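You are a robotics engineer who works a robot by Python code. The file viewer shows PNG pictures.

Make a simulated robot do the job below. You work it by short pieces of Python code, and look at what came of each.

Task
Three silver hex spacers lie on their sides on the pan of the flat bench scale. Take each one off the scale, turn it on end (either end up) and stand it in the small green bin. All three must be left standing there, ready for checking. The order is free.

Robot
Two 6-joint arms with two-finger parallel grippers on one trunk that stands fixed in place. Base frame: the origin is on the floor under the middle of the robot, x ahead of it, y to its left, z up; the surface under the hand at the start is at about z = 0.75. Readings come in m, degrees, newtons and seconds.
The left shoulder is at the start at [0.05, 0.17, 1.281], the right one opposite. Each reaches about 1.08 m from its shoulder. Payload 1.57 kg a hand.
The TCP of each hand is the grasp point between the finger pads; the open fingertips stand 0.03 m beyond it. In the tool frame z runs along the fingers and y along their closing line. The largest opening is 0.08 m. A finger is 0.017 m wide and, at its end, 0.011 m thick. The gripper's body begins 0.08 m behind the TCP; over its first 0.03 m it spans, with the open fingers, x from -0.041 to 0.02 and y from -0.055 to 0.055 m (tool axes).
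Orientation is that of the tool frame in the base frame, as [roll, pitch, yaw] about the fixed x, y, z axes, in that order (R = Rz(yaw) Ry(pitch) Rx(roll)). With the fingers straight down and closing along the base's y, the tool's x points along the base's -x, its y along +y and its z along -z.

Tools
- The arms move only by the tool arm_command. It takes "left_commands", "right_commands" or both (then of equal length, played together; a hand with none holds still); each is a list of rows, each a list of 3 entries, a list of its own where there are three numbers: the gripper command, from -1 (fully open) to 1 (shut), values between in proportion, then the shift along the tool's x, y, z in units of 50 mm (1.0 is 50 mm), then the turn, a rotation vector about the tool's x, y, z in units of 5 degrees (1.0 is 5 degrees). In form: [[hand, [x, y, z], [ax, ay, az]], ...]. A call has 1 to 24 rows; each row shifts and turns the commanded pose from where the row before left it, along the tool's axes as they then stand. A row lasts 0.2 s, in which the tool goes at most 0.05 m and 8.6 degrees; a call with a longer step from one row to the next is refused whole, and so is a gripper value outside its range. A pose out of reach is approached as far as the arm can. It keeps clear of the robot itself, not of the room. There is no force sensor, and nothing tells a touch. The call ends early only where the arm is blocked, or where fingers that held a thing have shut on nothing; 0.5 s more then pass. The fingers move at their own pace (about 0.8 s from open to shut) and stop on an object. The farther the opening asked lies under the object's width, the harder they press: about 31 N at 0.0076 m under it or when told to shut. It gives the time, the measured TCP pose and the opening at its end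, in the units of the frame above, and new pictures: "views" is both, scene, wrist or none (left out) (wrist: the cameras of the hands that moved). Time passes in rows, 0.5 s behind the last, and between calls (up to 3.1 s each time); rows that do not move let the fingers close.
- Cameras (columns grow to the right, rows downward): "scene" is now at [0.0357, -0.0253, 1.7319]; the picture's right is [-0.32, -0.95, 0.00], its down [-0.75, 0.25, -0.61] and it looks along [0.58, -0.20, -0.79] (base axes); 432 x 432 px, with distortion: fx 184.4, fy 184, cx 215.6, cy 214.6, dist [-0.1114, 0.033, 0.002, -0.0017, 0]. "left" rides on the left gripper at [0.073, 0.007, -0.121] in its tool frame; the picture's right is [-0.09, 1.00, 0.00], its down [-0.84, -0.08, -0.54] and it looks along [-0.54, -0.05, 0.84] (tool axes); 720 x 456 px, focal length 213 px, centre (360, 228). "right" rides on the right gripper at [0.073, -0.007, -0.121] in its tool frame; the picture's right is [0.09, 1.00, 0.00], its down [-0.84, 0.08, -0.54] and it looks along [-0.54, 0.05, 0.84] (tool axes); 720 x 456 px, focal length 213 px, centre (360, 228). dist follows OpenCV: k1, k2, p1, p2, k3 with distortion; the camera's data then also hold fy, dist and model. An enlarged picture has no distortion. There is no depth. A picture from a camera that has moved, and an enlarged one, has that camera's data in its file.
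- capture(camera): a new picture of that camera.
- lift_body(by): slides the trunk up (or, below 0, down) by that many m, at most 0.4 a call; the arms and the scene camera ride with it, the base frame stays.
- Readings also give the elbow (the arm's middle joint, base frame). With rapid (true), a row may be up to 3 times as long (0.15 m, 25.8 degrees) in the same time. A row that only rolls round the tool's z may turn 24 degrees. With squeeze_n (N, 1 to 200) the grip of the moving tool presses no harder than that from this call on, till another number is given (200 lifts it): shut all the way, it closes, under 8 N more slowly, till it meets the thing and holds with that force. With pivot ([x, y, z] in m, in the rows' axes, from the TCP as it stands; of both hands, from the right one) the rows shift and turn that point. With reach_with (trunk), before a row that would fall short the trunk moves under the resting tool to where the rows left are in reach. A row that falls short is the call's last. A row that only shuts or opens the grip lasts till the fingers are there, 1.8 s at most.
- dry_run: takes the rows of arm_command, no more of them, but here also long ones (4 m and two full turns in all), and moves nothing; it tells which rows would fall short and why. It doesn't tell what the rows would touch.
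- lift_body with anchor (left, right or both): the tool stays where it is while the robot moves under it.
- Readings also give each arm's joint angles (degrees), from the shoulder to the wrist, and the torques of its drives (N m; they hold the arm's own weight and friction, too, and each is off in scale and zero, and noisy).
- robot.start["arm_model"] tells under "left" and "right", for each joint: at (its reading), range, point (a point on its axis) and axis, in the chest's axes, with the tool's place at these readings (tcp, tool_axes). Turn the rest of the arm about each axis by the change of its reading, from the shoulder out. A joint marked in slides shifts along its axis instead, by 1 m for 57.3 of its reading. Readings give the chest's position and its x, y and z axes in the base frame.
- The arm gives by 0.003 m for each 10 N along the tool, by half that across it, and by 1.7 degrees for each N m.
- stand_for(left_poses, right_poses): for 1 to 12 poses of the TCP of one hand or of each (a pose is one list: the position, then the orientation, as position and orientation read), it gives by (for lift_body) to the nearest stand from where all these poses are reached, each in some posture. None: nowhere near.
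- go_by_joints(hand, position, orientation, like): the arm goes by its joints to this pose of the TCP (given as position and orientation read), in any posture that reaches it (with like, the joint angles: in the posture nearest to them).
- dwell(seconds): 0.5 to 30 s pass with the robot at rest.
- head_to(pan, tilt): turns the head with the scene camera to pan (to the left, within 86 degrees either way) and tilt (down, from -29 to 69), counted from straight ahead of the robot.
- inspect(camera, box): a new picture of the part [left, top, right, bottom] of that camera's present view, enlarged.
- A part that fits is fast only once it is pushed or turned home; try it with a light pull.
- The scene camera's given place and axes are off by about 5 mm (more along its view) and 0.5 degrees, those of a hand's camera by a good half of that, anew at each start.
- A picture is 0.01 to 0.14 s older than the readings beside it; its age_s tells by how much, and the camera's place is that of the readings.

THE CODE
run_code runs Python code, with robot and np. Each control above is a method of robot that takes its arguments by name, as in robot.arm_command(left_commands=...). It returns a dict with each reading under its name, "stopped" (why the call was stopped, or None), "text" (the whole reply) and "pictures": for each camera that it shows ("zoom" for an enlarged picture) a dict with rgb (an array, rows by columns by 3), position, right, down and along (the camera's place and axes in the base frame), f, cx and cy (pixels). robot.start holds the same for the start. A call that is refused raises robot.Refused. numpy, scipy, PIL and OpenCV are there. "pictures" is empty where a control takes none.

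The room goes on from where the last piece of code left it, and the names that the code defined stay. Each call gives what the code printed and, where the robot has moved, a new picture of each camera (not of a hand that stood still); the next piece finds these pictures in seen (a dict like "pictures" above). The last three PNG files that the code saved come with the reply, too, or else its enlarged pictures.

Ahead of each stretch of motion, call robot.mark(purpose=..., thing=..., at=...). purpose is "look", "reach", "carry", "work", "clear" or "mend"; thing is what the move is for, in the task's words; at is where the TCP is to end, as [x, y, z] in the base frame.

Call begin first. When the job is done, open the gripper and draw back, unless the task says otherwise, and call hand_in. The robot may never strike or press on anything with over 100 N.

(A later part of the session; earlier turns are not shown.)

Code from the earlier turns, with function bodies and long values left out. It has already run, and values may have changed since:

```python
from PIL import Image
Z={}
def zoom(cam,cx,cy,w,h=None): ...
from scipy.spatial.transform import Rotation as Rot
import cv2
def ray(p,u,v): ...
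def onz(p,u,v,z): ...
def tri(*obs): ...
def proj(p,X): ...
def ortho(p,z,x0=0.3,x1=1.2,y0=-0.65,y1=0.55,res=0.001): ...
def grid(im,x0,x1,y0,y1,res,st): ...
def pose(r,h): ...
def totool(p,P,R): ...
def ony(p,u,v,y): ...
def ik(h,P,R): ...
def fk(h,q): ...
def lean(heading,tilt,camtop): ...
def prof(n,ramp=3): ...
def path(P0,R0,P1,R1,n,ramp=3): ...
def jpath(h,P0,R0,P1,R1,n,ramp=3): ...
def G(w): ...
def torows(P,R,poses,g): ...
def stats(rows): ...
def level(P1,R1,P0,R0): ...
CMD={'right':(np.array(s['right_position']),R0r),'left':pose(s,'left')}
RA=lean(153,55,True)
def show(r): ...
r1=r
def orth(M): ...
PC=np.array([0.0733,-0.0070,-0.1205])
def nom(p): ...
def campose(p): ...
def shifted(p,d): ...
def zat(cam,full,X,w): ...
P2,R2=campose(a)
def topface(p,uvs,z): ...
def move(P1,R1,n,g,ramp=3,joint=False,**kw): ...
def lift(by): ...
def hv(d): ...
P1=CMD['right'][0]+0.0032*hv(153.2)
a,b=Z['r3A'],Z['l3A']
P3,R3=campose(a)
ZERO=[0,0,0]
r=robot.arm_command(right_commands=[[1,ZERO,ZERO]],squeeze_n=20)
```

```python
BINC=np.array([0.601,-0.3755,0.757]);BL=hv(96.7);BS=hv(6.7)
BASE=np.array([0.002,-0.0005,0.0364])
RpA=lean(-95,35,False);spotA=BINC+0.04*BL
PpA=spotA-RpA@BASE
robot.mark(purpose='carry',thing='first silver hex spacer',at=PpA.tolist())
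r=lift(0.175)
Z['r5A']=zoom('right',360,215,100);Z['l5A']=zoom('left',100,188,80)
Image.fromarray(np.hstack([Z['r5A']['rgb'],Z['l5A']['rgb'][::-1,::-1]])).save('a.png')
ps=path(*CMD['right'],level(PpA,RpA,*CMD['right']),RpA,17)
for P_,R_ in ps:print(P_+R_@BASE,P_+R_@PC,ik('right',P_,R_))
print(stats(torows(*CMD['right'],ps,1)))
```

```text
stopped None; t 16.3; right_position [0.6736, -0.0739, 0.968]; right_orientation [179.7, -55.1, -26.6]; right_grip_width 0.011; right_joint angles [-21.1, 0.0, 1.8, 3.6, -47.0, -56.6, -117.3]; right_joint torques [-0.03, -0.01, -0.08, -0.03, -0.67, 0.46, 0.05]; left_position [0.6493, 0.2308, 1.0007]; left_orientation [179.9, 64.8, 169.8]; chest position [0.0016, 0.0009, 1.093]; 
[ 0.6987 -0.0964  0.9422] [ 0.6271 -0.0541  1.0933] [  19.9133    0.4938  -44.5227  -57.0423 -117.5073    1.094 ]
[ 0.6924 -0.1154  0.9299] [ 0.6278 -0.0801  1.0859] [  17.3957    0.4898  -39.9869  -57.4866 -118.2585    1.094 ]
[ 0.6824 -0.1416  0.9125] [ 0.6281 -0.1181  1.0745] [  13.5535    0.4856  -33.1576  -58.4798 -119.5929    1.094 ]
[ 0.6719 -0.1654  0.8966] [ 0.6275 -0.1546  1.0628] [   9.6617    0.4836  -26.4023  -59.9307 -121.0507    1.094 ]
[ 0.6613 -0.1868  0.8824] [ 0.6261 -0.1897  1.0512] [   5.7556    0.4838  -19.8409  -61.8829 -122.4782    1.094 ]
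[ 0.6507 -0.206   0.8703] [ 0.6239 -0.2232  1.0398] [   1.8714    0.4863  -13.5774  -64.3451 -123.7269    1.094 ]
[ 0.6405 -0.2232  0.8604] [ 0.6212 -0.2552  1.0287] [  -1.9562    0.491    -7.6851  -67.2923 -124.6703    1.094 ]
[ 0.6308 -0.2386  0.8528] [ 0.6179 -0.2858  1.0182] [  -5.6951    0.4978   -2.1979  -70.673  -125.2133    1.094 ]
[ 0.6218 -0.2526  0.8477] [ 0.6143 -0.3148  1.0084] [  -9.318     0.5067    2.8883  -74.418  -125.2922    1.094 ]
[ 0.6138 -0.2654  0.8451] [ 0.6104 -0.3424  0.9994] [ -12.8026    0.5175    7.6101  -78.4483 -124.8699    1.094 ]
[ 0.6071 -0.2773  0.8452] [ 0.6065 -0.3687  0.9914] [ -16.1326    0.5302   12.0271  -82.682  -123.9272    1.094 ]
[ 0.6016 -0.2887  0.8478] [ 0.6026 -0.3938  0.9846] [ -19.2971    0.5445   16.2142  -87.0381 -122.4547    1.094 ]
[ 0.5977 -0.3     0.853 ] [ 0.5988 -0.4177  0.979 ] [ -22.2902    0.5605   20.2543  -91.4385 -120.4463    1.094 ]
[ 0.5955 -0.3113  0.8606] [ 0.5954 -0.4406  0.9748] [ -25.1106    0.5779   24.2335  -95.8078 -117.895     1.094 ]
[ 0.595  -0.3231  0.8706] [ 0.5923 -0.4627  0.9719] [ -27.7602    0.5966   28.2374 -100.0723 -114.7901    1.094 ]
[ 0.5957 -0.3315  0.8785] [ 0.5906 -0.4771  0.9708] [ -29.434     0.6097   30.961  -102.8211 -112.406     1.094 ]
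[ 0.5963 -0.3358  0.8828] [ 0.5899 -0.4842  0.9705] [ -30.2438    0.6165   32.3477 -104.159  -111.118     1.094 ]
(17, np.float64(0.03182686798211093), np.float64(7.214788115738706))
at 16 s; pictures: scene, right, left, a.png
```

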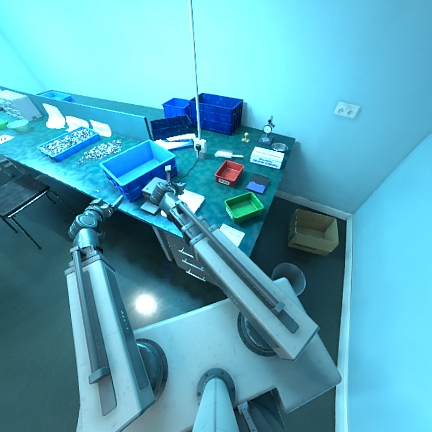

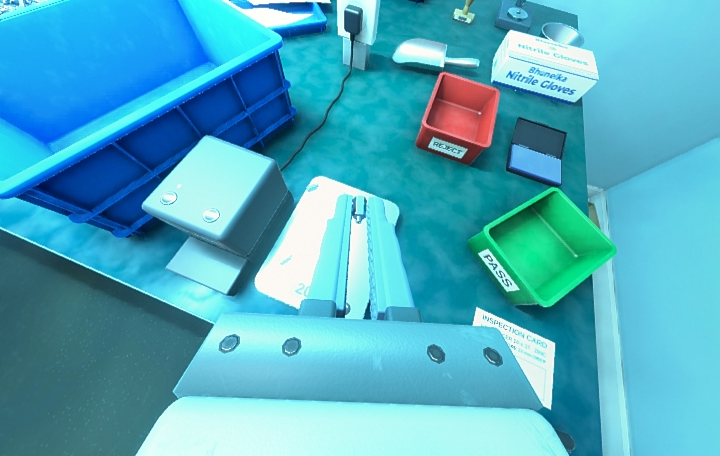

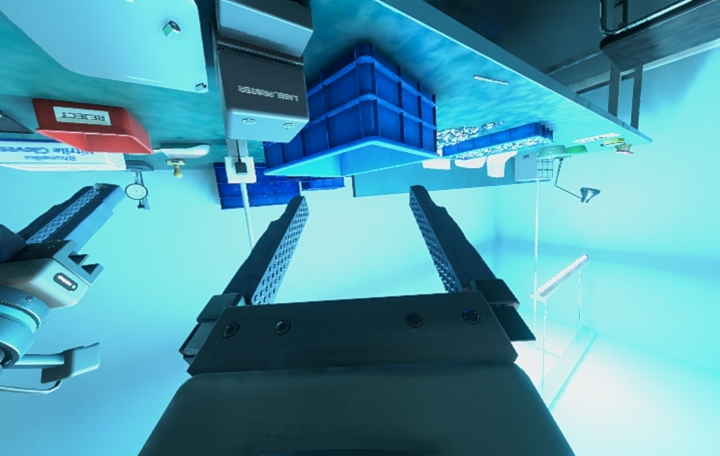

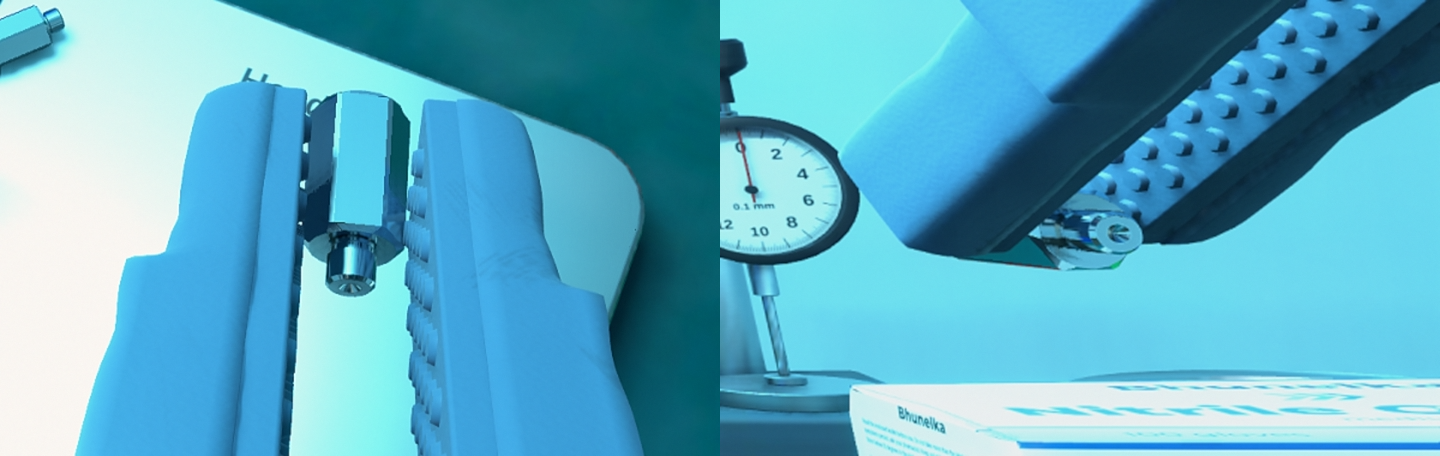

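```python
Z['r5bin']=zoom('right',542,247,190)
r=move(PpA,RpA,17,1,views='both');r6=r
Z['r6A']=zoom('right',360,215,100)
Z['r6bin']=zat('right',r['pictures']['right'],BINC+0.04*BL+[0,0,0.02],300)
Image.fromarray(np.hstack([Z['r6A']['rgb'],Z['r5bin']['rgb']])).save('a.png')
Image.fromarray(Z['r6bin']['rgb']).save('b.png')
print(CMD['right'][0],Rot.from_matrix(RpA).as_euler('xyz',degrees=True))
```

```text
Traceback (most recent call last):
  File "code17", line 3, in <module>
    r=move(PpA,RpA,17,1,views='both');r6=r
  File "code13", line 7, in move
    if 'every row is in reach' not in t: raise RuntimeError(t)
                                         ^^^^^^^^^^^^^^^^^^^^^
RuntimeError: right hand would fall short: row 16 (row 16: the arm can't take that pose from this posture; short by 0.008 m and 2.0 degrees; another posture of the arm reaches the last pose; with reach_with the robot looks for a place from which the rows are in reach)
at 16 s; pictures: scene, 068_zoom.png
```

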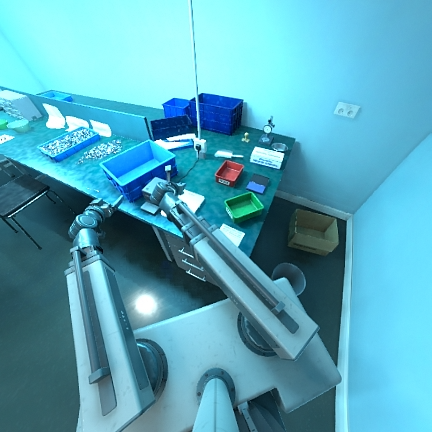

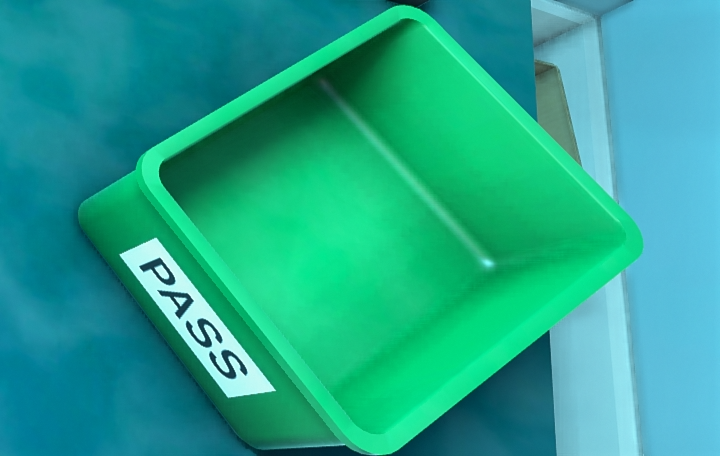

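```python
for hd in(-90,-95,-100,-105,-112):
    for n,jt in((17,False),(18,False),(17,True)):
        R_=lean(hd,35,False);P_=level(spotA-R_@BASE,R_,*CMD['right'])
        ps=jpath('right',*CMD['right'],P_,R_,n) if jt else path(*CMD['right'],P_,R_,n)
        rows=torows(*CMD['right'],ps,1)
        print(hd,n,jt,round(stats(rows)[2],1),ik('right',P_,R_)[3].round(1),robot.dry_run(right_commands=rows)['text'][:150])
```

```text
-90 17 False 7.1 -106.5 right hand would fall short: row 16 (row 16: the arm can't take that pose from this posture; short by 0.015 m and 5.0 degrees; another posture of the 
-90 18 False 6.6 -106.5 right hand would fall short: row 16 (row 16: the arm can't take that pose from this posture; short by 0.018 m and 7.0 degrees; another posture of the 
-90 17 True 8.1 -106.5 right hand would fall short: row 16 (row 16: the arm can't take that pose from this posture; short by 0.016 m and 4.0 degrees; another posture of the 
-95 17 False 7.2 -104.2 right hand would fall short: row 16 (row 16: the arm can't take that pose from this posture; short by 0.008 m and 2.0 degrees; another posture of the 
-95 18 False 6.8 -104.2 right hand would fall short: row 16 (row 16: the arm can't take that pose from this posture; short by 0.018 m and 7.0 degrees; another posture of the 
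-95 17 True 8.2 -104.2 right hand would fall short: row 15, 16 (row 15: the arm can't take that pose from this posture; short by 0.022 m and 6.0 degrees; another posture of 
-100 17 False 7.4 -101.7 right hand would fall short: row 16 (row 16: the arm can't take that pose from this posture; short by 0.008 m and 2.0 degrees; another posture of the 
-100 18 False 6.9 -101.7 right hand would fall short: row 16 (row 16: the arm can't take that pose from this posture; short by 0.018 m and 7.0 degrees; another posture of the 
-100 17 True 8.3 -101.7 right hand would fall short: row 16 (row 16: the arm can't take that pose from this posture; short by 0.009 m and 2.0 degrees; another posture of the 
-105 17 False 7.6 -99.1 right hand would fall short: row 16 (row 16: the arm can't take that pose from this posture; short by 0.008 m and 2.0 degrees; another posture of the 
-105 18 False 7.1 -99.1 right hand would fall short: row 16 (row 16: the arm can't take that pose from this posture; short by 0.018 m and 7.0 degrees; another posture of the 
-105 17 True 8.4 -99.1 right hand would fall short: row 16 (row 16: the arm can't take that pose from this posture; short by 0.009 m and 2.0 degrees; another posture of the 
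-112 17 False 7.8 -95.4 right hand would fall short: row 16 (row 16: the arm can't take that pose from this posture; short by 0.008 m and 3.0 degrees; another posture of the 
-112 18 False 7.3 -95.4 right hand would fall short: row 16 (row 16: the arm can't take that pose from this posture; short by 0.018 m and 7.0 degrees; another posture of the 
-112 17 True 8.6 -95.4 right hand would fall short: row 16 (row 16: the arm can't take that pose from this posture; short by 0.008 m and 2.0 degrees; another posture of the
at 16 s; pictures: scene
```

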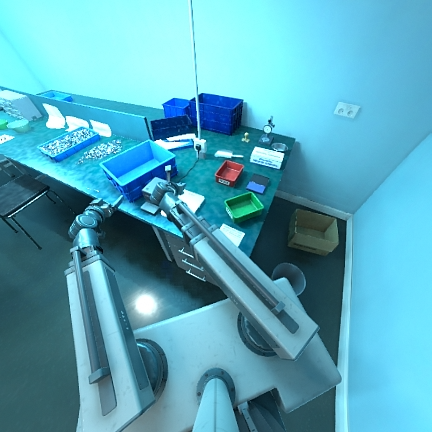

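```python
for e in([179.7,-55.06,-26.55],[179.5,-55.06,-26.4],[179.3,-55.06,-26.2],[179.85,-55.06,-26.7]):
    Rm=Rot.from_euler('xyz',e,degrees=True).as_matrix();Pm=np.array([0.674,-0.0735,0.968])
    P_=level(PpA,RpA,Pm,Rm);rows=torows(Pm,Rm,path(Pm,Rm,P_,RpA,17),1)
    print(e,robot.dry_run(right_commands=rows)['text'][:150])
```

```text
[179.7, -55.06, -26.55] every row is in reach
[179.5, -55.06, -26.4] every row is in reach
[179.3, -55.06, -26.2] every row is in reach
[179.85, -55.06, -26.7] every row is in reach
at 16 s; pictures: scene
```

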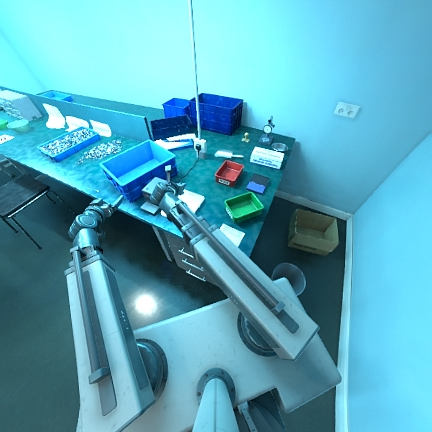

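```python
Rm=Rot.from_euler('xyz',[179.6,-55.06,-26.48],degrees=True).as_matrix();Pm=np.array([0.674,-0.0735,0.968])
CMD['right']=(Pm,Rm)
def zrange(P1,R1,n,g,dzs,joint=False):
    P0,R0=CMD['right'];ok=[]
    for dz in dzs:
        P_=level(P1,R1,P0,R0)+[0,0,dz/1000]
        ps=jpath('right',P0,R0,P_,R1,n) if joint else path(P0,R0,P_,R1,n)
        ok.append('every row' in robot.dry_run(right_commands=torows(P0,R0,ps,g))['text'])
    return [d for d,o in zip(dzs,ok) if o]
ok=zrange(PpA,RpA,17,1,[-4,-3,-2,-1,0,1,2,3,4]);print(ok)
assert -1 in ok and 1 in ok
r=move(PpA,RpA,17,1,views='both');r6=r
Z['r6A']=zoom('right',360,215,100)
Z['r6bin']=zat('right',r['pictures']['right'],BINC+0.04*BL+[0,0,0.02],300)
Image.fromarray(np.hstack([Z['r6A']['rgb'],Z['r6bin']['rgb']])).save('a.png')
print(CMD['right'][0],Rot.from_matrix(RpA).as_euler('xyz',degrees=True))
```

```text
[-2, -1, 0, 1]
stopped stopped in row 8 (right hand): the held thing left the tool; the commanded pose is now the measured one; t 18.4; right_position [0.6206, -0.2256, 0.8908]; right_orientation [-165.0, -15.8, -60.1]; right_grip_width 0.0; right_joint angles [3.9, 0.0, 1.8, 3.5, -4.6, -68.8, -125.1]; right_joint torques [0.46, 0.01, 0.09, 0.1, -0.03, 0.3, -0.05]; left_position [0.6497, 0.2301, 1.0002]; left_orientation [179.8, 64.8, 169.7]; chest position [-0.0002, 0.0008, 1.0953]; 
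[ 0.5942 -0.3549  0.9138] [-180.   35.  -95.]
at 18 s; pictures: scene, right, a.png
```

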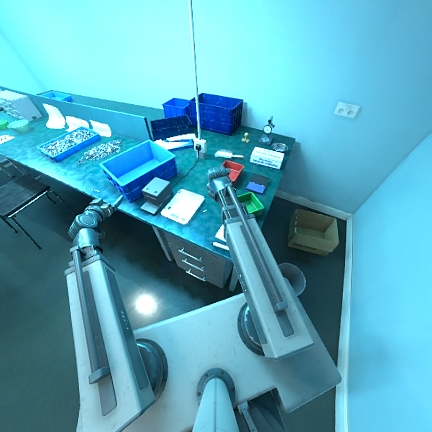

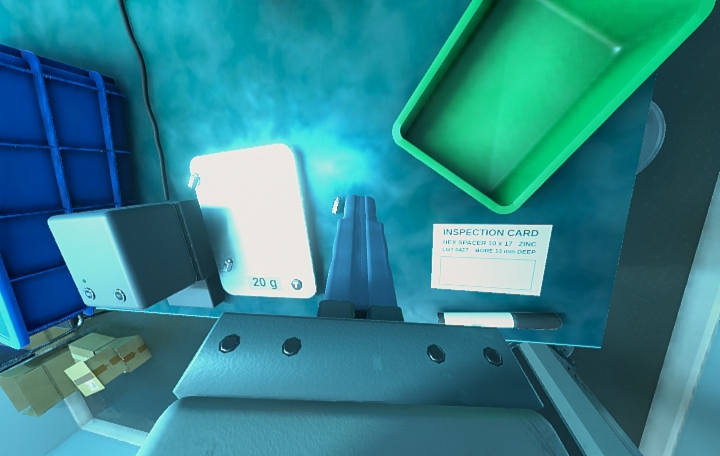

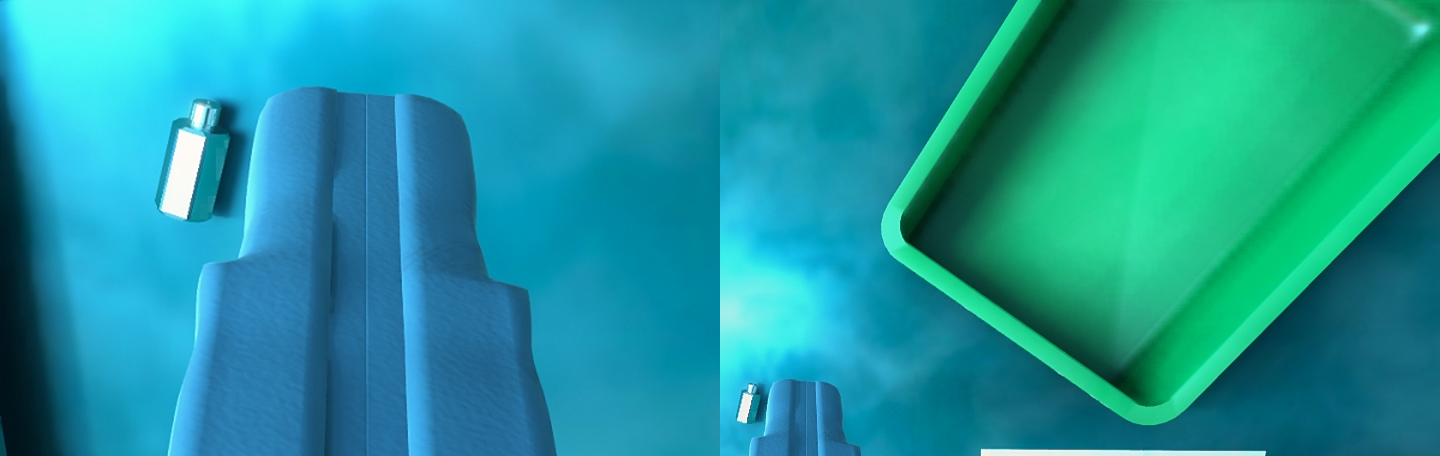

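```python
Z['r6']=r6['pictures']['right'];Z['l6']=robot.capture(camera='left')['pictures']['left']
Z['r6A2']=zoom('right',337,205,40)
X=onz(Z['r6A'],192,168,0.755);print(X,proj(Z['l6'],X))
Z['s6A']=zoom('scene',205,211,30)
c4=Z['r4A']['rgb'][70:320,270:450];c5=Z['r5A']['rgb'][70:320,270:450];c3=Z['r3A']['rgb'][70:320,270:450]
Image.fromarray(np.hstack([c3,c4,c5])).resize((1620,750),Image.BICUBIC).save('a.png')
Image.fromarray(np.hstack([Z['r6A2']['rgb'][:432],Z['s6A']['rgb']])).save('b.png')
# pad face seen by the left camera, drawn flat in the right tool's x-z plane
b=totool(Z['l2A'],P2,R2)
xs=np.arange(0.014,-0.016,-0.00005);zs=np.arange(0.0,0.036,0.00005)
ims=[]
for y in(0.0136,0.0127):
    XX,ZZ=np.meshgrid(xs,zs,indexing='ij');uv=proj(b,np.c_[XX.ravel(),np.full(XX.size,y),ZZ.ravel()]).reshape(XX.shape+(2,)).astype(np.float32)
    im=cv2.remap(Z['l2A']['rgb'],uv[...,0],uv[...,1],cv2.INTER_CUBIC);im[::40]=200;im[:,::40]=200;ims.append(im)
Image.fromarray(np.hstack(ims)).save('c.png')
print(r6['text'])
```

```text
[ 0.6628 -0.1745  0.755 ] [[-52.2193   0.3215]]
t: 18.4
left_position: [0.6497, 0.2301, 1.0002]
left_orientation: [179.8, 64.8, 169.7]
left_grip_width: 0.0799
left_joint angles: [13.3, 0.0, 0.2, 0.6, 40.3, -33.8, -45.7]
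left_joint torques: [-0.36, -0.01, -0.26, 0.11, 0.34, 0.69, 0.01]
left_elbow: [0.3543, 0.241, 1.0967]
right_position: [0.6206, -0.2256, 0.8908]
right_orientation: [-165.0, -15.8, -60.1]
right_grip_width: 0.0
right_joint angles: [3.9, 0.0, 1.8, 3.5, -4.6, -68.8, -125.1]
right_joint torques: [0.46, 0.01, 0.09, 0.1, -0.03, 0.3, -0.05]
right_elbow: [0.4429, -0.1956, 1.0959]
right joints allow a turn about the tool's z of: [290.0, -40.0]
trunk travel left (down, up): [-0.601, 0.369]
chest position: [-0.0002, 0.0008, 1.0953]
chest axes: [[1.0, 0.0, -0.0009], [0.0, 1.0, -0.0002], [0.0009, 0.0002, 1.0]]
head pan, tilt: [-18.8, 52.1]
stopped in row 8 (right hand): the held thing left the tool; the commanded pose is now the measured one
at 18 s; pictures: a.png, b.png, c.png
```

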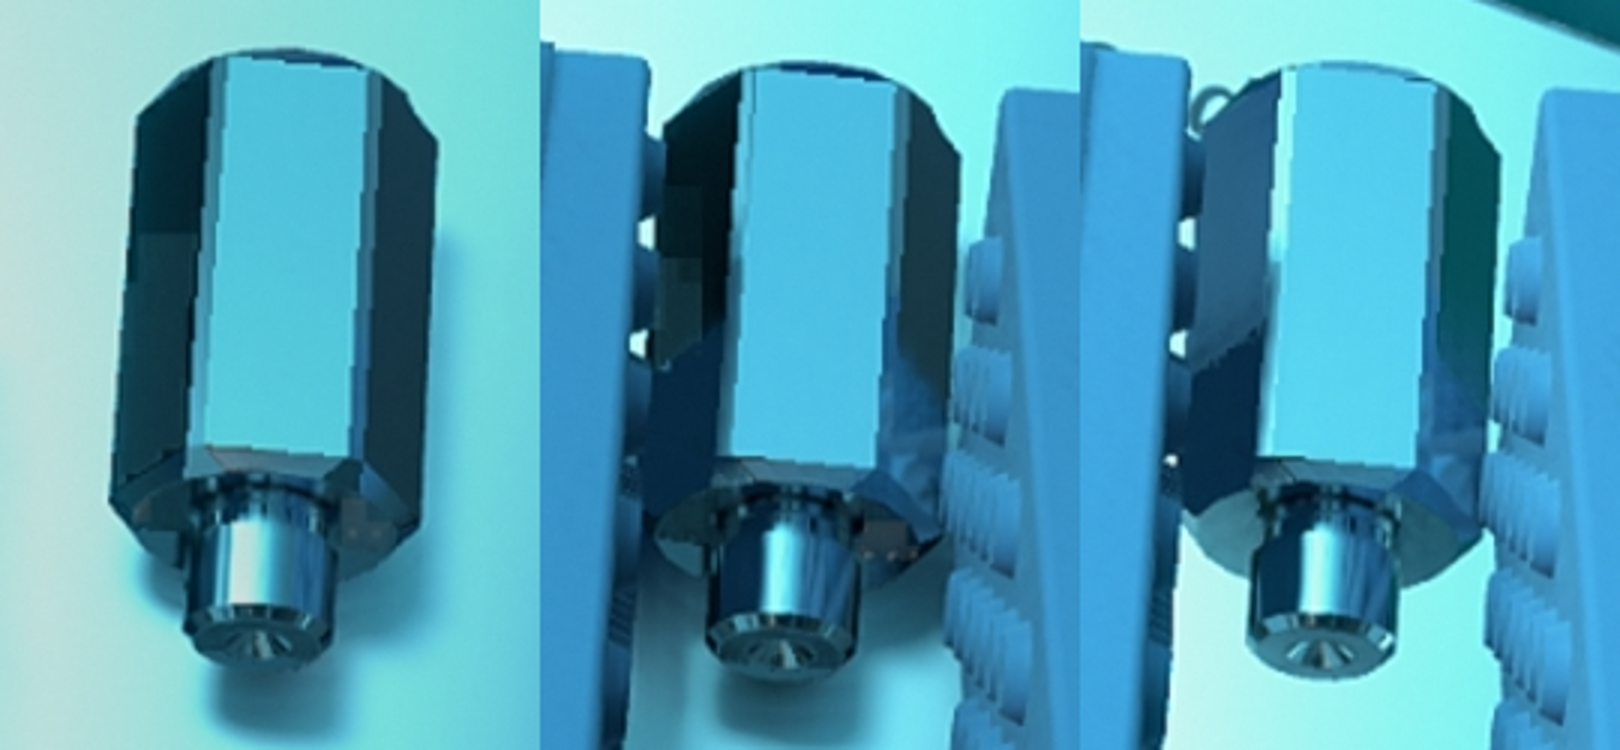

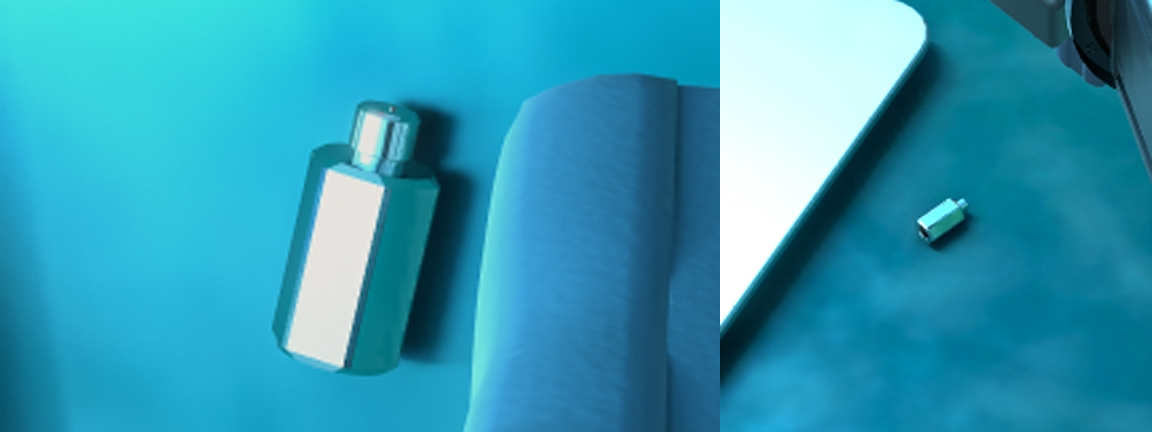

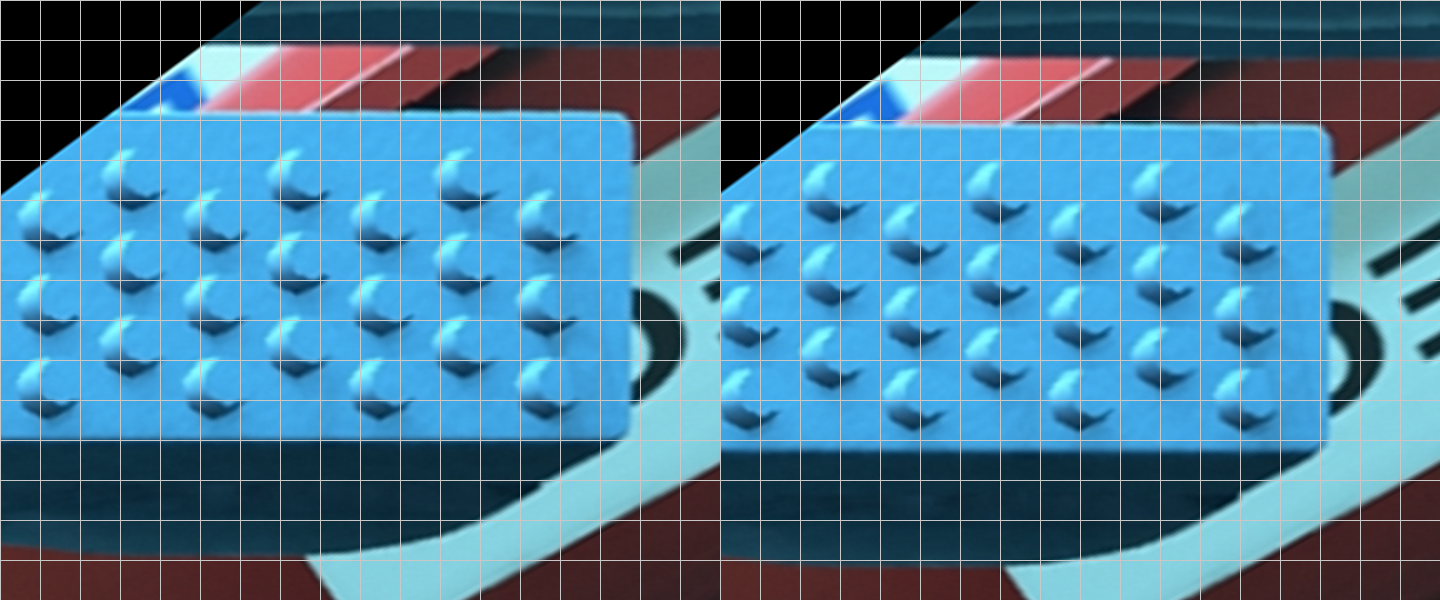

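```python
for z in(0.757,0.76,0.763):
    print(z,topface(Z['r6A2'],[(283,353),(349,369),(388,177),(322,167)],z))
print(tri((Z['r6A2'],390,108),(Z['s6A'],247,203)))
Z['r6card']=zoom('right',490,260,140)
Z['r6pass']=zoom('right',540,110,340)
Image.fromarray(Z['r6card']['rgb']).save('a.png');Image.fromarray(Z['r6pass']['rgb']).save('b.png')
Image.fromarray(grid(ortho(Z['r6'],0.75,0.42,0.9,-0.5,0.1,0.0005),0.42,0.9,-.5,.1,.0005,.05)).save('c.png')
cA,hA=topface(Z['r6A2'],[(283,353),(349,369),(388,177),(322,167)],0.76)[:2]
for al in(20,25,30,35,40,45):
    R_=lean(hA,al,True);print(al,ik('right',cA-0.03*R_[:,2],R_))
```

```text
0.757 (array([ 0.6632, -0.1732,  0.757 ]), np.float64(-64.4960435292827), np.float64(0.016532912095361993), np.float64(0.005921917786156688), np.float64(0.00575241340992516))
0.76 (array([ 0.6627, -0.1743,  0.76  ]), np.float64(-64.4960435292827), np.float64(0.016347288082315326), np.float64(0.005855429188258202), np.float64(0.005687827930023199))
0.763 (array([ 0.6622, -0.1754,  0.763 ]), np.float64(-64.49604352928257), np.float64(0.016161664069268587), np.float64(0.005788940590359743), np.float64(0.005623242450121518))
(array([ 0.6665, -0.1878,  0.752 ]), [3.0, 3.0])
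20 [  -7.1474    0.654    17.0378 -100.6336   58.9459    0.9949]
25 [  -8.6091    0.6651   21.1101 -103.7105   58.4535    0.9866]
30 [  -9.9666    0.6761   25.183  -106.8665   58.323     0.9765]
35 [ -11.2162    0.6869   29.3038 -110.0564   58.574     0.9648]
40 [ -12.3557    0.6974   33.5238 -113.2347   59.2269    0.9515]
45 [ -13.384     0.7074   37.8963 -116.3544   60.3031    0.9368]
at 18 s; pictures: a.png, b.png, c.png
```

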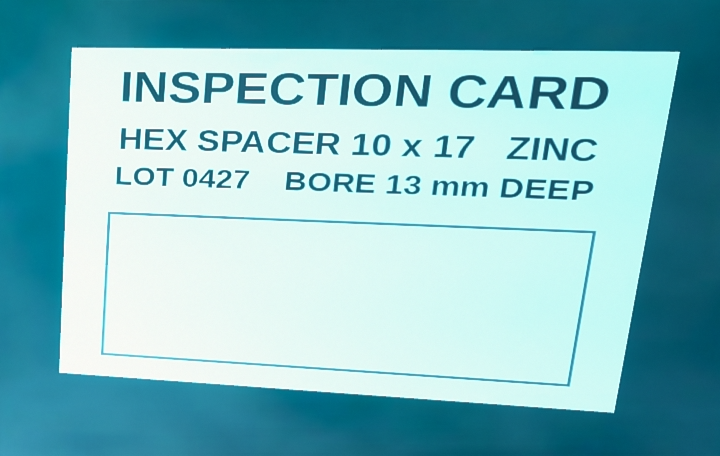

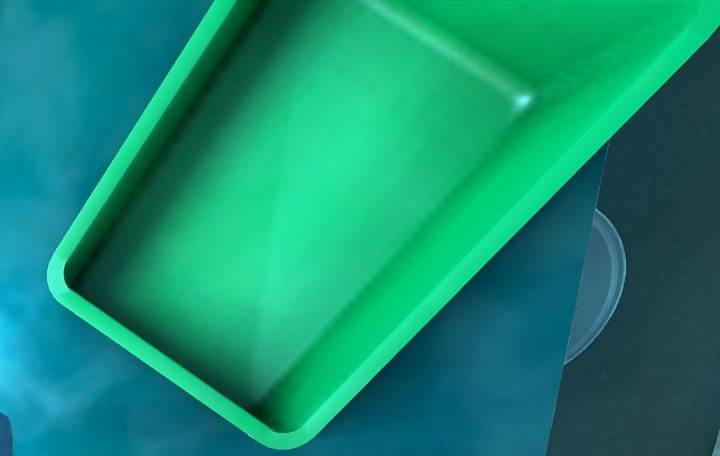

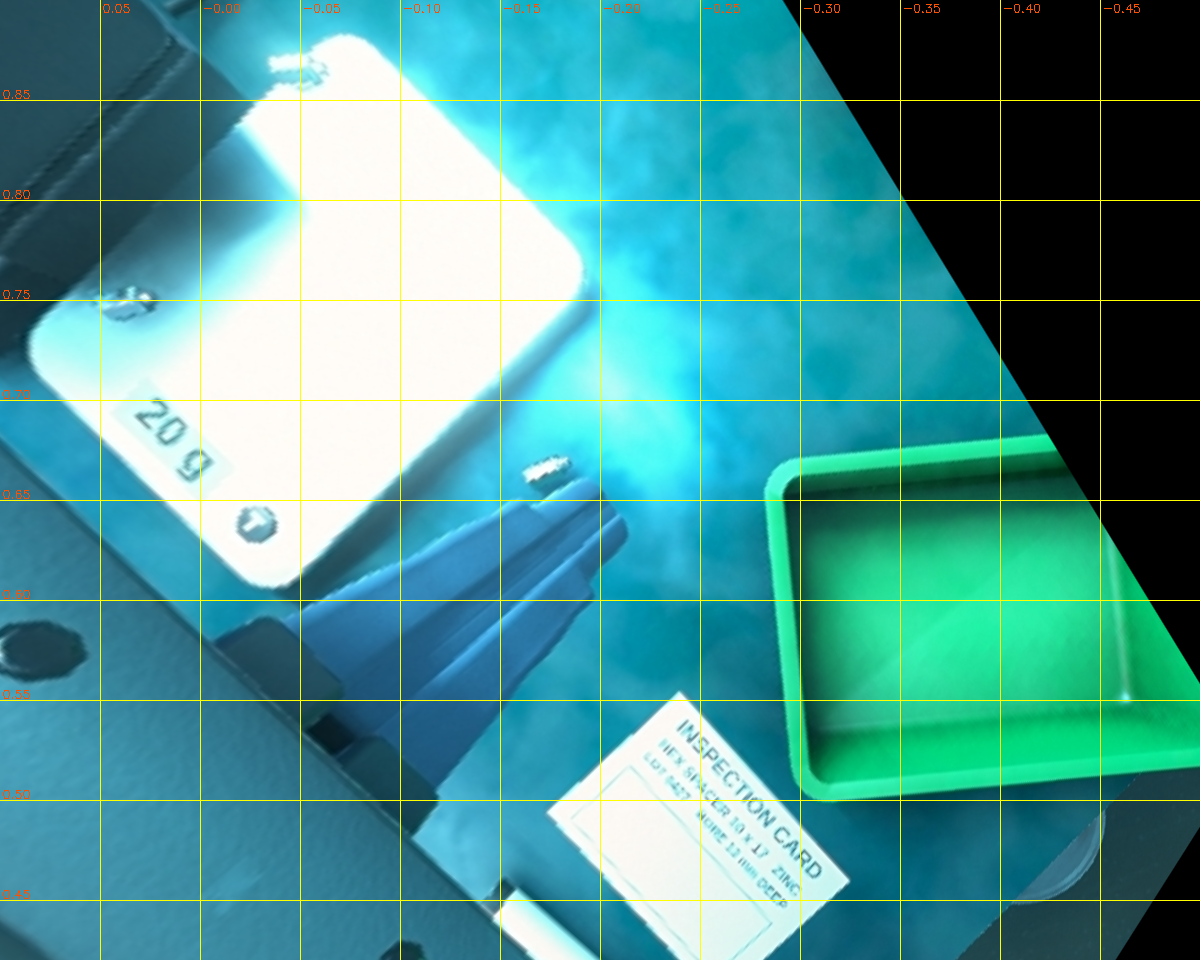

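```python
Z['s6l']=zoom('scene',102,205,56)
Pl,Rl=pose(r6,'left')
def box(im,p,P,R,xr,yr,zr,col,k=1):
    C=np.array([[x,y,z] for x in xr for y in yr for z in zr]);uv=proj(p,C@R.T+P)*k
    for i in range(8):
        for j in(1,2,4):
            if i^j>i:cv2.line(im,tuple(np.round(uv[i]).astype(int).tolist()),tuple(np.round(uv[i^j]).astype(int).tolist()),col,1)
im=cv2.resize(Z['s6l']['rgb'],None,fx=2,fy=2,interpolation=cv2.INTER_CUBIC)
box(im,Z['s6l'],Pl,Rl,(-0.041,0.02),(-0.055,0.055),(-0.11,-0.08),(255,0,0),2)
Image.fromarray(im).save('a.png')
im=cv2.resize(Z['l1hand']['rgb'],None,fx=2,fy=2,interpolation=cv2.INTER_CUBIC)
Pr,Rr=pose(r1,'right')
box(im,Z['l1hand'],Pr,Rr,(-0.041,0.02),(-0.055,0.055),(-0.11,-0.08),(255,0,0),2)
box(im,Z['l1hand'],Pr,Rr,(0.058,0.10),(-0.03,0.016),(-0.15,-0.11),(255,0,255),2)
Image.fromarray(im[:,:800]).save('b.png')
CMD['right']=pose(r6,'right')
for hd,al in((-64.5,40),(-64.5,42),(-66,42),(-66,43)):
    R_=lean(hd,al,True);P_=level(cA-0.03*R_[:,2],R_,*CMD['right'])
    rows=torows(*CMD['right'],jpath('right',*CMD['right'],P_,R_,24,1),0.3)
    print(hd,al,ik('right',P_,R_),stats(rows),robot.dry_run(right_commands=rows)['text'])
```

```text
-64.5 40 [ -12.3563    0.6974   33.525  -113.2328   59.23      1.0953] (24, np.float64(0.00594508740915657), np.float64(8.865991782399423)) every row is in reach
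-64.5 42 [ -12.781     0.7015   35.2527 -114.4903   59.6084    1.0953] (24, np.float64(0.006370133524650973), np.float64(8.9416601208956)) every row is in reach
-66 42 [ -13.        0.698    35.7197 -113.7466   60.7512    1.0953] (24, np.float64(0.00632798576432558), np.float64(8.998546423703008)) every row is in reach
-66 43 [ -13.2103    0.6999   36.6003 -114.3578   60.955     1.0953] (24, np.float64(0.006545925731798155), np.float64(9.03716459786539)) every row is in reach
at 18 s; pictures: scene, a.png, b.png
```

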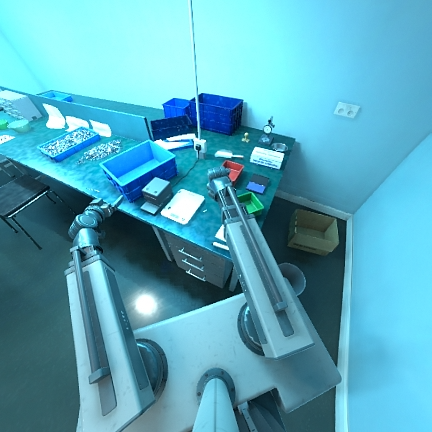

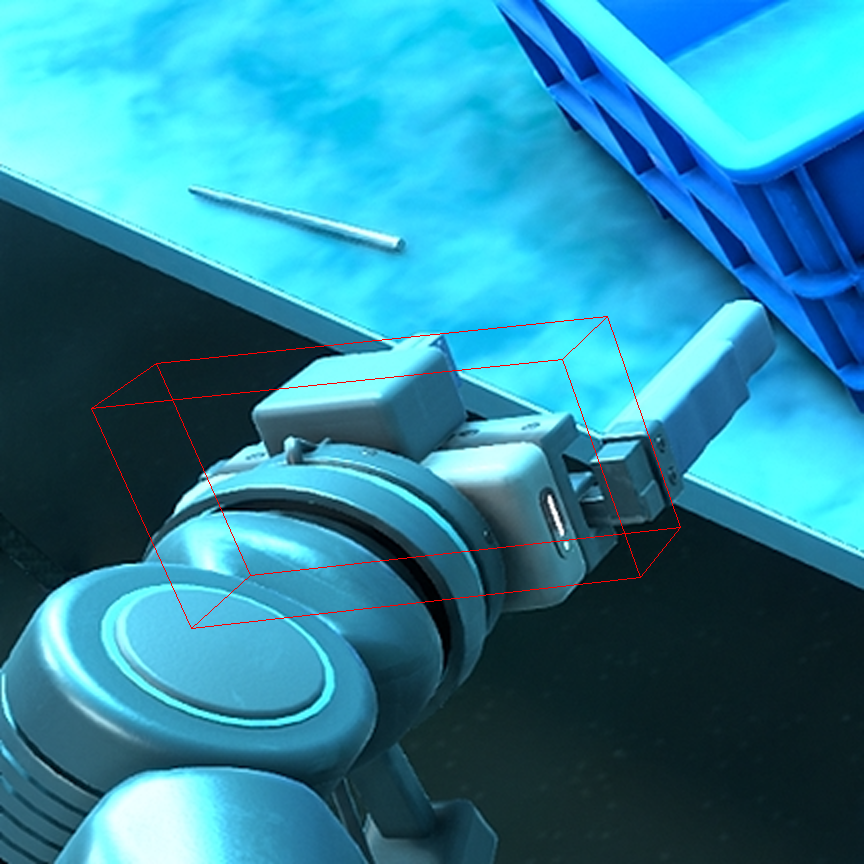

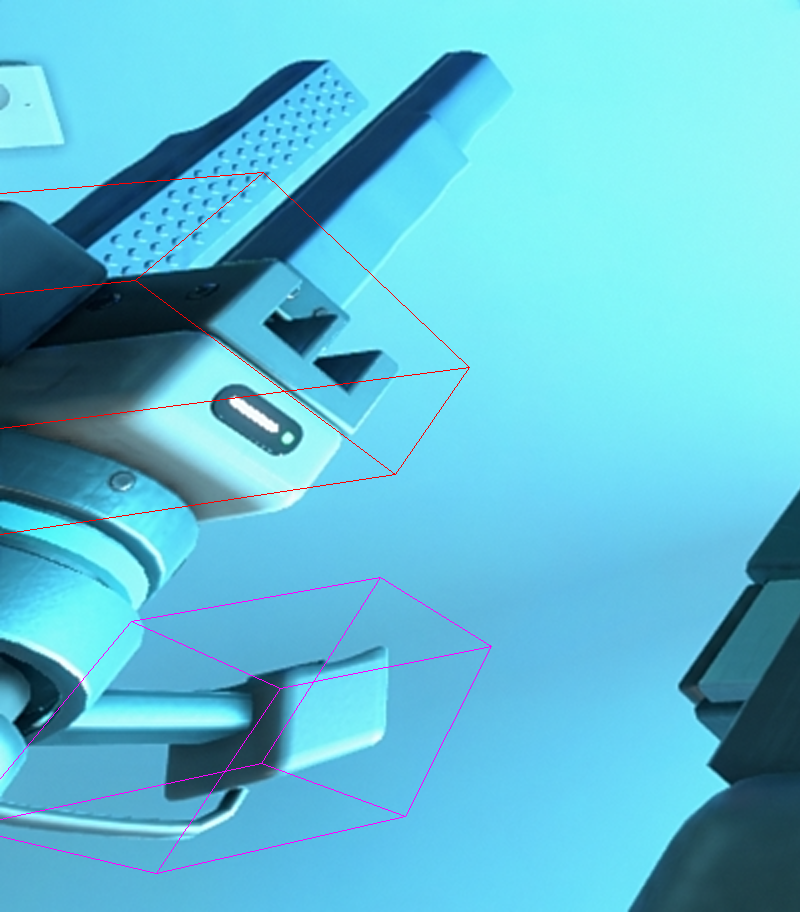

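```python
LOWC=np.array([-0.0088,-0.0005,0.0288])
RA2=lean(-64.7,40.5,True)
cornA=np.array([0.6627,-0.1743,0.7505])+0.0055*hv(-64.5)
PA2=cornA-RA2@LOWC
Pc,Rc=campose(Z['r6']);Pr,Rr=pose(r6,'right')
CMD['right']=((Pc+Pr)/2,orth(Rc+Rr))
print(ik('right',*CMD['right']),ik('right',PA2,RA2))
print(zrange(PA2,RA2,24,0.3,[-3,-2,-1,0,1,2,3],joint=True))
robot.mark(purpose='mend',thing='fallen silver hex spacer',at=PA2.tolist())
r7=move(PA2,RA2,24,G(0.028),joint=True,rapid=True,squeeze_n=200,views='wrist')
assert r7['stopped'] is None
Z['r7']=r7['pictures']['right'];Z['r7A']=zat('right',Z['r7'],[0.6627,-0.1743,0.755],70)
Z['r7T']=zat('right',Z['r7'],[0.66,-0.03,0.77],120)
Pc,Rc=campose(Z['r7']);print(Pc,ik('right',Pc,Rc))
assert np.linalg.norm(Pc[:2]-PA2[:2])<0.005
by=PA2[2]+0.03-(Pc[2]+r7['right_position'][2])/2;print(by)
r8=lift(by)
Z['r8']=robot.capture(camera='right')['pictures']['right'];Z['l8']=robot.capture(camera='left')['pictures']['left']
Z['r8A']=zoom('right',360,215,100);Z['l8A']=zat('left',Z['l8'],[0.6627,-0.1743,0.775],100)
Z['r8T']=zat('right',Z['r8'],[0.66,-0.03,0.77],120)
Image.fromarray(np.hstack([Z['r8A']['rgb'],Z['l8A']['rgb']])).save('a.png')
Image.fromarray(Z['r7A']['rgb']).save('b.png')
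```

```text
[  -3.8741    0.4936   -4.5726  -68.8111 -125.0099    1.0951] [ -12.3384    0.6972   34.0717 -113.3659   59.6125    0.9454]
[-3, -2, -1, 0, 1, 2]
stopped None; t 23.7; right_position [0.6691, -0.1896, 0.927]; right_orientation [179.8, -40.6, 115.4]; right_grip_width 0.0283; right_joint angles [12.4, 0.0, 7.7, 9.2, 34.1, -113.3, 59.5]; right_joint torques [-0.41, 0.01, 0.57, 0.52, 0.59, -0.38, 0.05]; left_position [0.6497, 0.2298, 1.0]; left_orientation [179.8, 64.9, 169.7]; chest position [0.0009, 0.0004, 1.0955]; 
[ 0.6717 -0.191   0.9264] [ -12.4249    0.6983   34.0946 -113.3672   59.4939    1.0936]
-0.11857771419439145
stopped None; t 25.6; right_position [0.6698, -0.1904, 0.8083]; right_orientation [179.9, -40.6, 115.4]; right_grip_width 0.0283; right_joint angles [12.4, 0.0, 7.7, 9.2, 34.1, -113.5, 59.5]; right_joint torques [-0.46, 0.0, -0.33, -0.26, 0.54, -0.32, 0.03]; left_position [0.6491, 0.2303, 0.8823]; left_orientation [179.7, 64.9, 169.6]; chest position [0.0019, -0.0001, 0.9776];
at 26 s; pictures: scene, right, left, a.png, b.png
```

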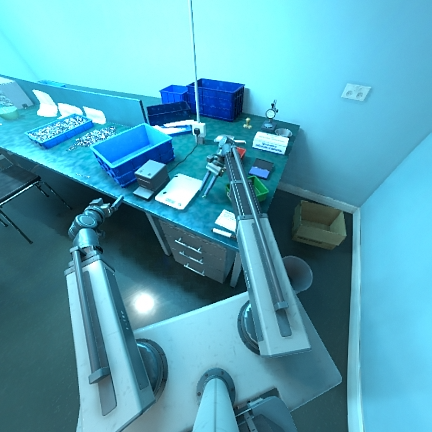

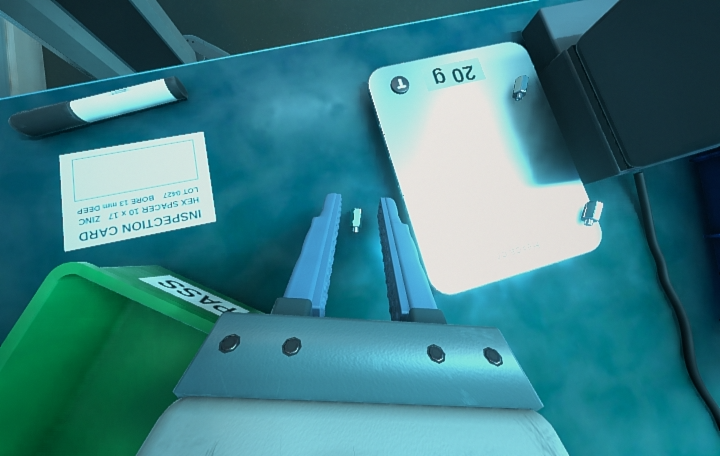

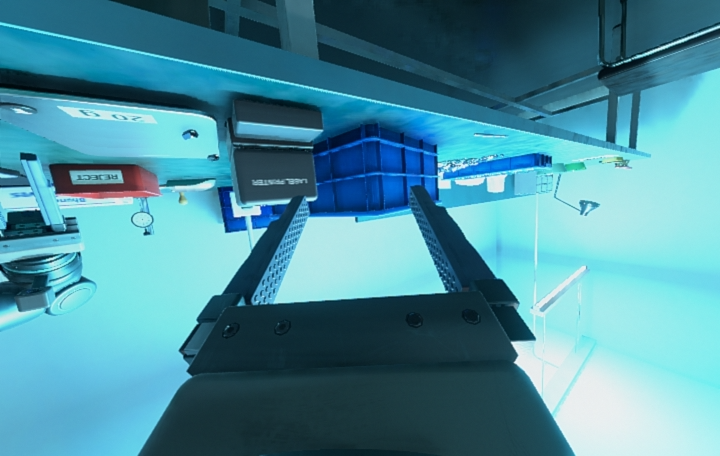

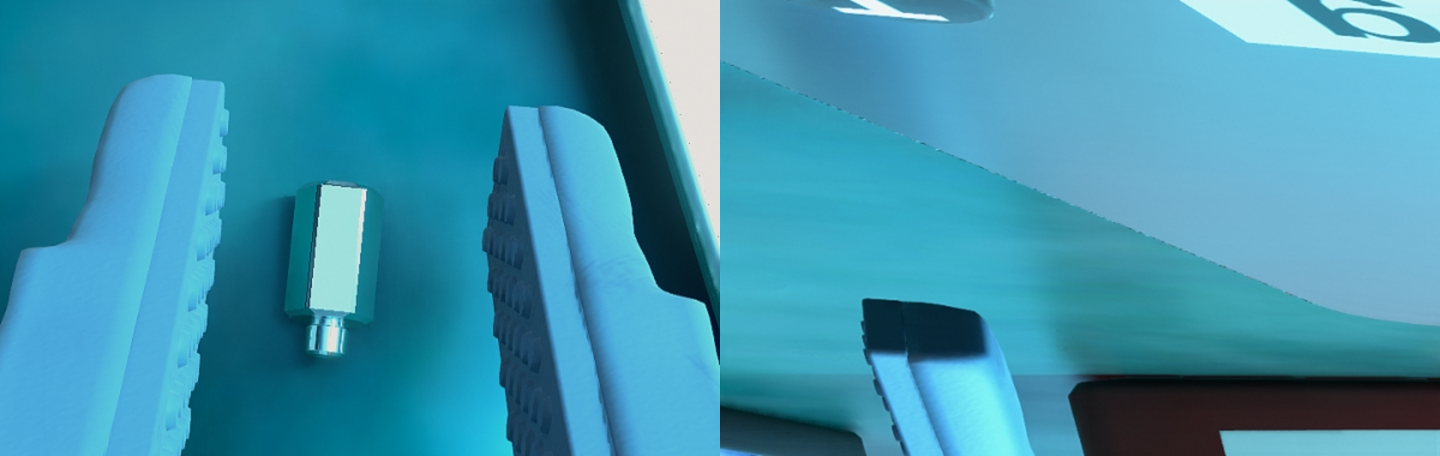

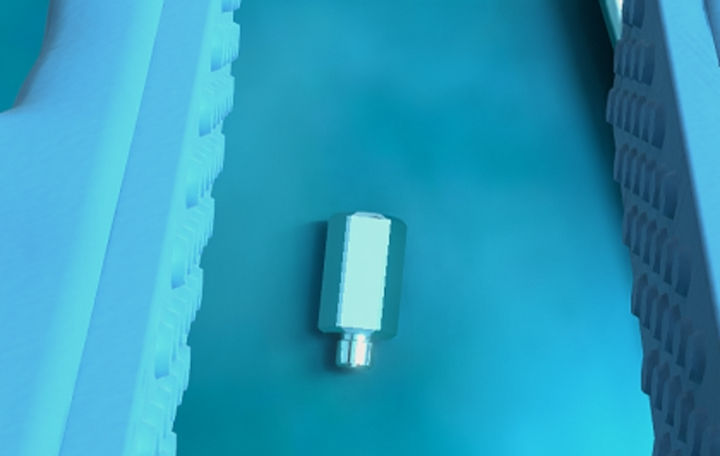

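```python
Z['r8card']=zoom('right',138,190,210);Z['s8']=zoom('scene',208,192,36)
Image.fromarray(np.hstack([Z['r8card']['rgb'][:432],Z['s8']['rgb']])).save('a.png')
def quad(p,guess):
    g=p['rgb'][...,0].astype(float);from scipy.ndimage import map_coordinates as mc
    q=np.array(guess,float)
    for it in range(3):
        L=[]
        for i in range(4):
            a_,b_=q[i],q[(i+1)%4];d=(b_-a_)/np.linalg.norm(b_-a_);n=np.array([-d[1],d[0]]);pts=[]
            ss=np.arange(-8,8.01,0.25) if it==0 else np.arange(-3,3.01,0.25)
            for t in np.linspace(.1,.9,40):
                c=a_+(b_-a_)*t;S=c+ss[:,None]*n;v=mc(g,[S[:,1],S[:,0]],order=1,mode='nearest');dv=np.abs(np.gradient(v))**2
                if dv.sum()>0:pts.append(c+n*(ss*dv).sum()/dv.sum())
            vx,vy,x0,y0=cv2.fitLine(np.float32(pts),cv2.DIST_HUBER,0,.01,.01).ravel();L.append(np.cross([x0,y0,1],[x0+vx*100,y0+vy*100,1]))
        q=np.array([(lambda x:x[:2]/x[2])(np.cross(L[i-1],L[i])) for i in range(4)])
    return q+0.5
def full2zoom(z,uv):return (np.array(uv,float)-[360,228])*z['f']/213+[z['cx'],z['cy']]
obs={'r6':(Z['r6card'],quad(Z['r6card'],[(72,47),(680,52),(614,413),(59,373)])),
     'r8':(Z['r8card'],quad(Z['r8card'],full2zoom(Z['r8card'],[(216,221),(65,251),(60,155),(204,132)]))),
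     'r2':(Z['r2'],quad(Z['r2'],[(561,306),(695,332),(716,480),(556,408)]))}
for i in range(4):print(tri(*[(p,*q[i]) for p,q in obs.values()]),tri(*[(p,*q[i]) for p,q in list(obs.values())[:2]]))
for k,(p,q) in obs.items():
    X=np.array([onz(p,*uv,0.7503) for uv in q]);print(k,X.mean(0),[round(np.linalg.norm(X[i]-X[i-1])*1000,1) for i in range(4)])
P8,R8=campose(Z['r8A']);print(P8,P8+R8@LOWC,ik('right',P8,R8))
for z in(0.758,0.76,0.762,0.764):
    c,h,*rest=topface(Z['r8A'],[(319,184),(367,188),(356,313),(308,309)],z)
    d=c+0.0055*hv(h)-(P8+R8@LOWC);print(z,c,h,rest,'along',d@hv(h),'lat',d@R8[:,1])
print(np.degrees(np.arctan2(R8[1,1],R8[0,1]))-90)
```

```text
(array([ 0.5489, -0.2422,  0.7428]), [4.2, 5.4, 5.6]) (array([ 0.5557, -0.2425,  0.7522]), [3.3, 3.3])
(array([ 0.4875, -0.3181,  0.7756]), [11.6, 3.7, 9.6]) (array([ 0.4615, -0.3269,  0.7501]), [3.3, 3.3])
(array([ 0.4036, -0.2612,  0.7522]), [3.5, 3.7, 0.7]) (array([ 0.4008, -0.2613,  0.7491]), [3.5, 3.5])
(array([ 0.4908, -0.1753,  0.7463]), [3.2, 4.4, 3.1]) (array([ 0.4947, -0.1766,  0.7493]), [3.5, 3.5])
r6 [ 0.4762 -0.249   0.7503] [np.float64(89.2), np.float64(126.5), np.float64(89.3), np.float64(126.7)]
r8 [ 0.4813 -0.2544  0.7503] [np.float64(88.0), np.float64(124.7), np.float64(87.8), np.float64(124.6)]
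r2 [ 0.4792 -0.2566  0.7503] [np.float64(83.7), np.float64(135.3), np.float64(119.7), np.float64(127.4)]
[ 0.6718 -0.1914  0.8077] [ 0.6662 -0.1808  0.7801] [ -12.4251    0.6991   34.0184 -113.524    59.4645    0.9749]
0.758 [ 0.6654 -0.1801  0.758 ] -65.40098210851099 [np.float64(0.015969858318176208), np.float64(0.006066859402277157), np.float64(0.005997713817829047)] along 0.004560856594230075 lat -0.0005374694635952469
0.76 [ 0.6655 -0.1805  0.76  ] -65.40098210851113 [np.float64(0.015800775646729076), np.float64(0.006002625845874022), np.float64(0.005934212348079728)] along 0.004938523080745378 lat -0.0006014269973531544
0.762 [ 0.6656 -0.1809  0.762 ] -65.40098210851139 [np.float64(0.015631692975282017), np.float64(0.005938392289470887), np.float64(0.005870710878330307)] along 0.005316189567260614 lat -0.0006653845311112746
0.764 [ 0.6657 -0.1812  0.764 ] -65.40098210851083 [np.float64(0.015462610303835006), np.float64(0.005874158733067752), np.float64(0.005807209408580911)] along 0.005693856053775859 lat -0.0007293420648691586
-64.58570288676518
at 26 s; pictures: a.png
```

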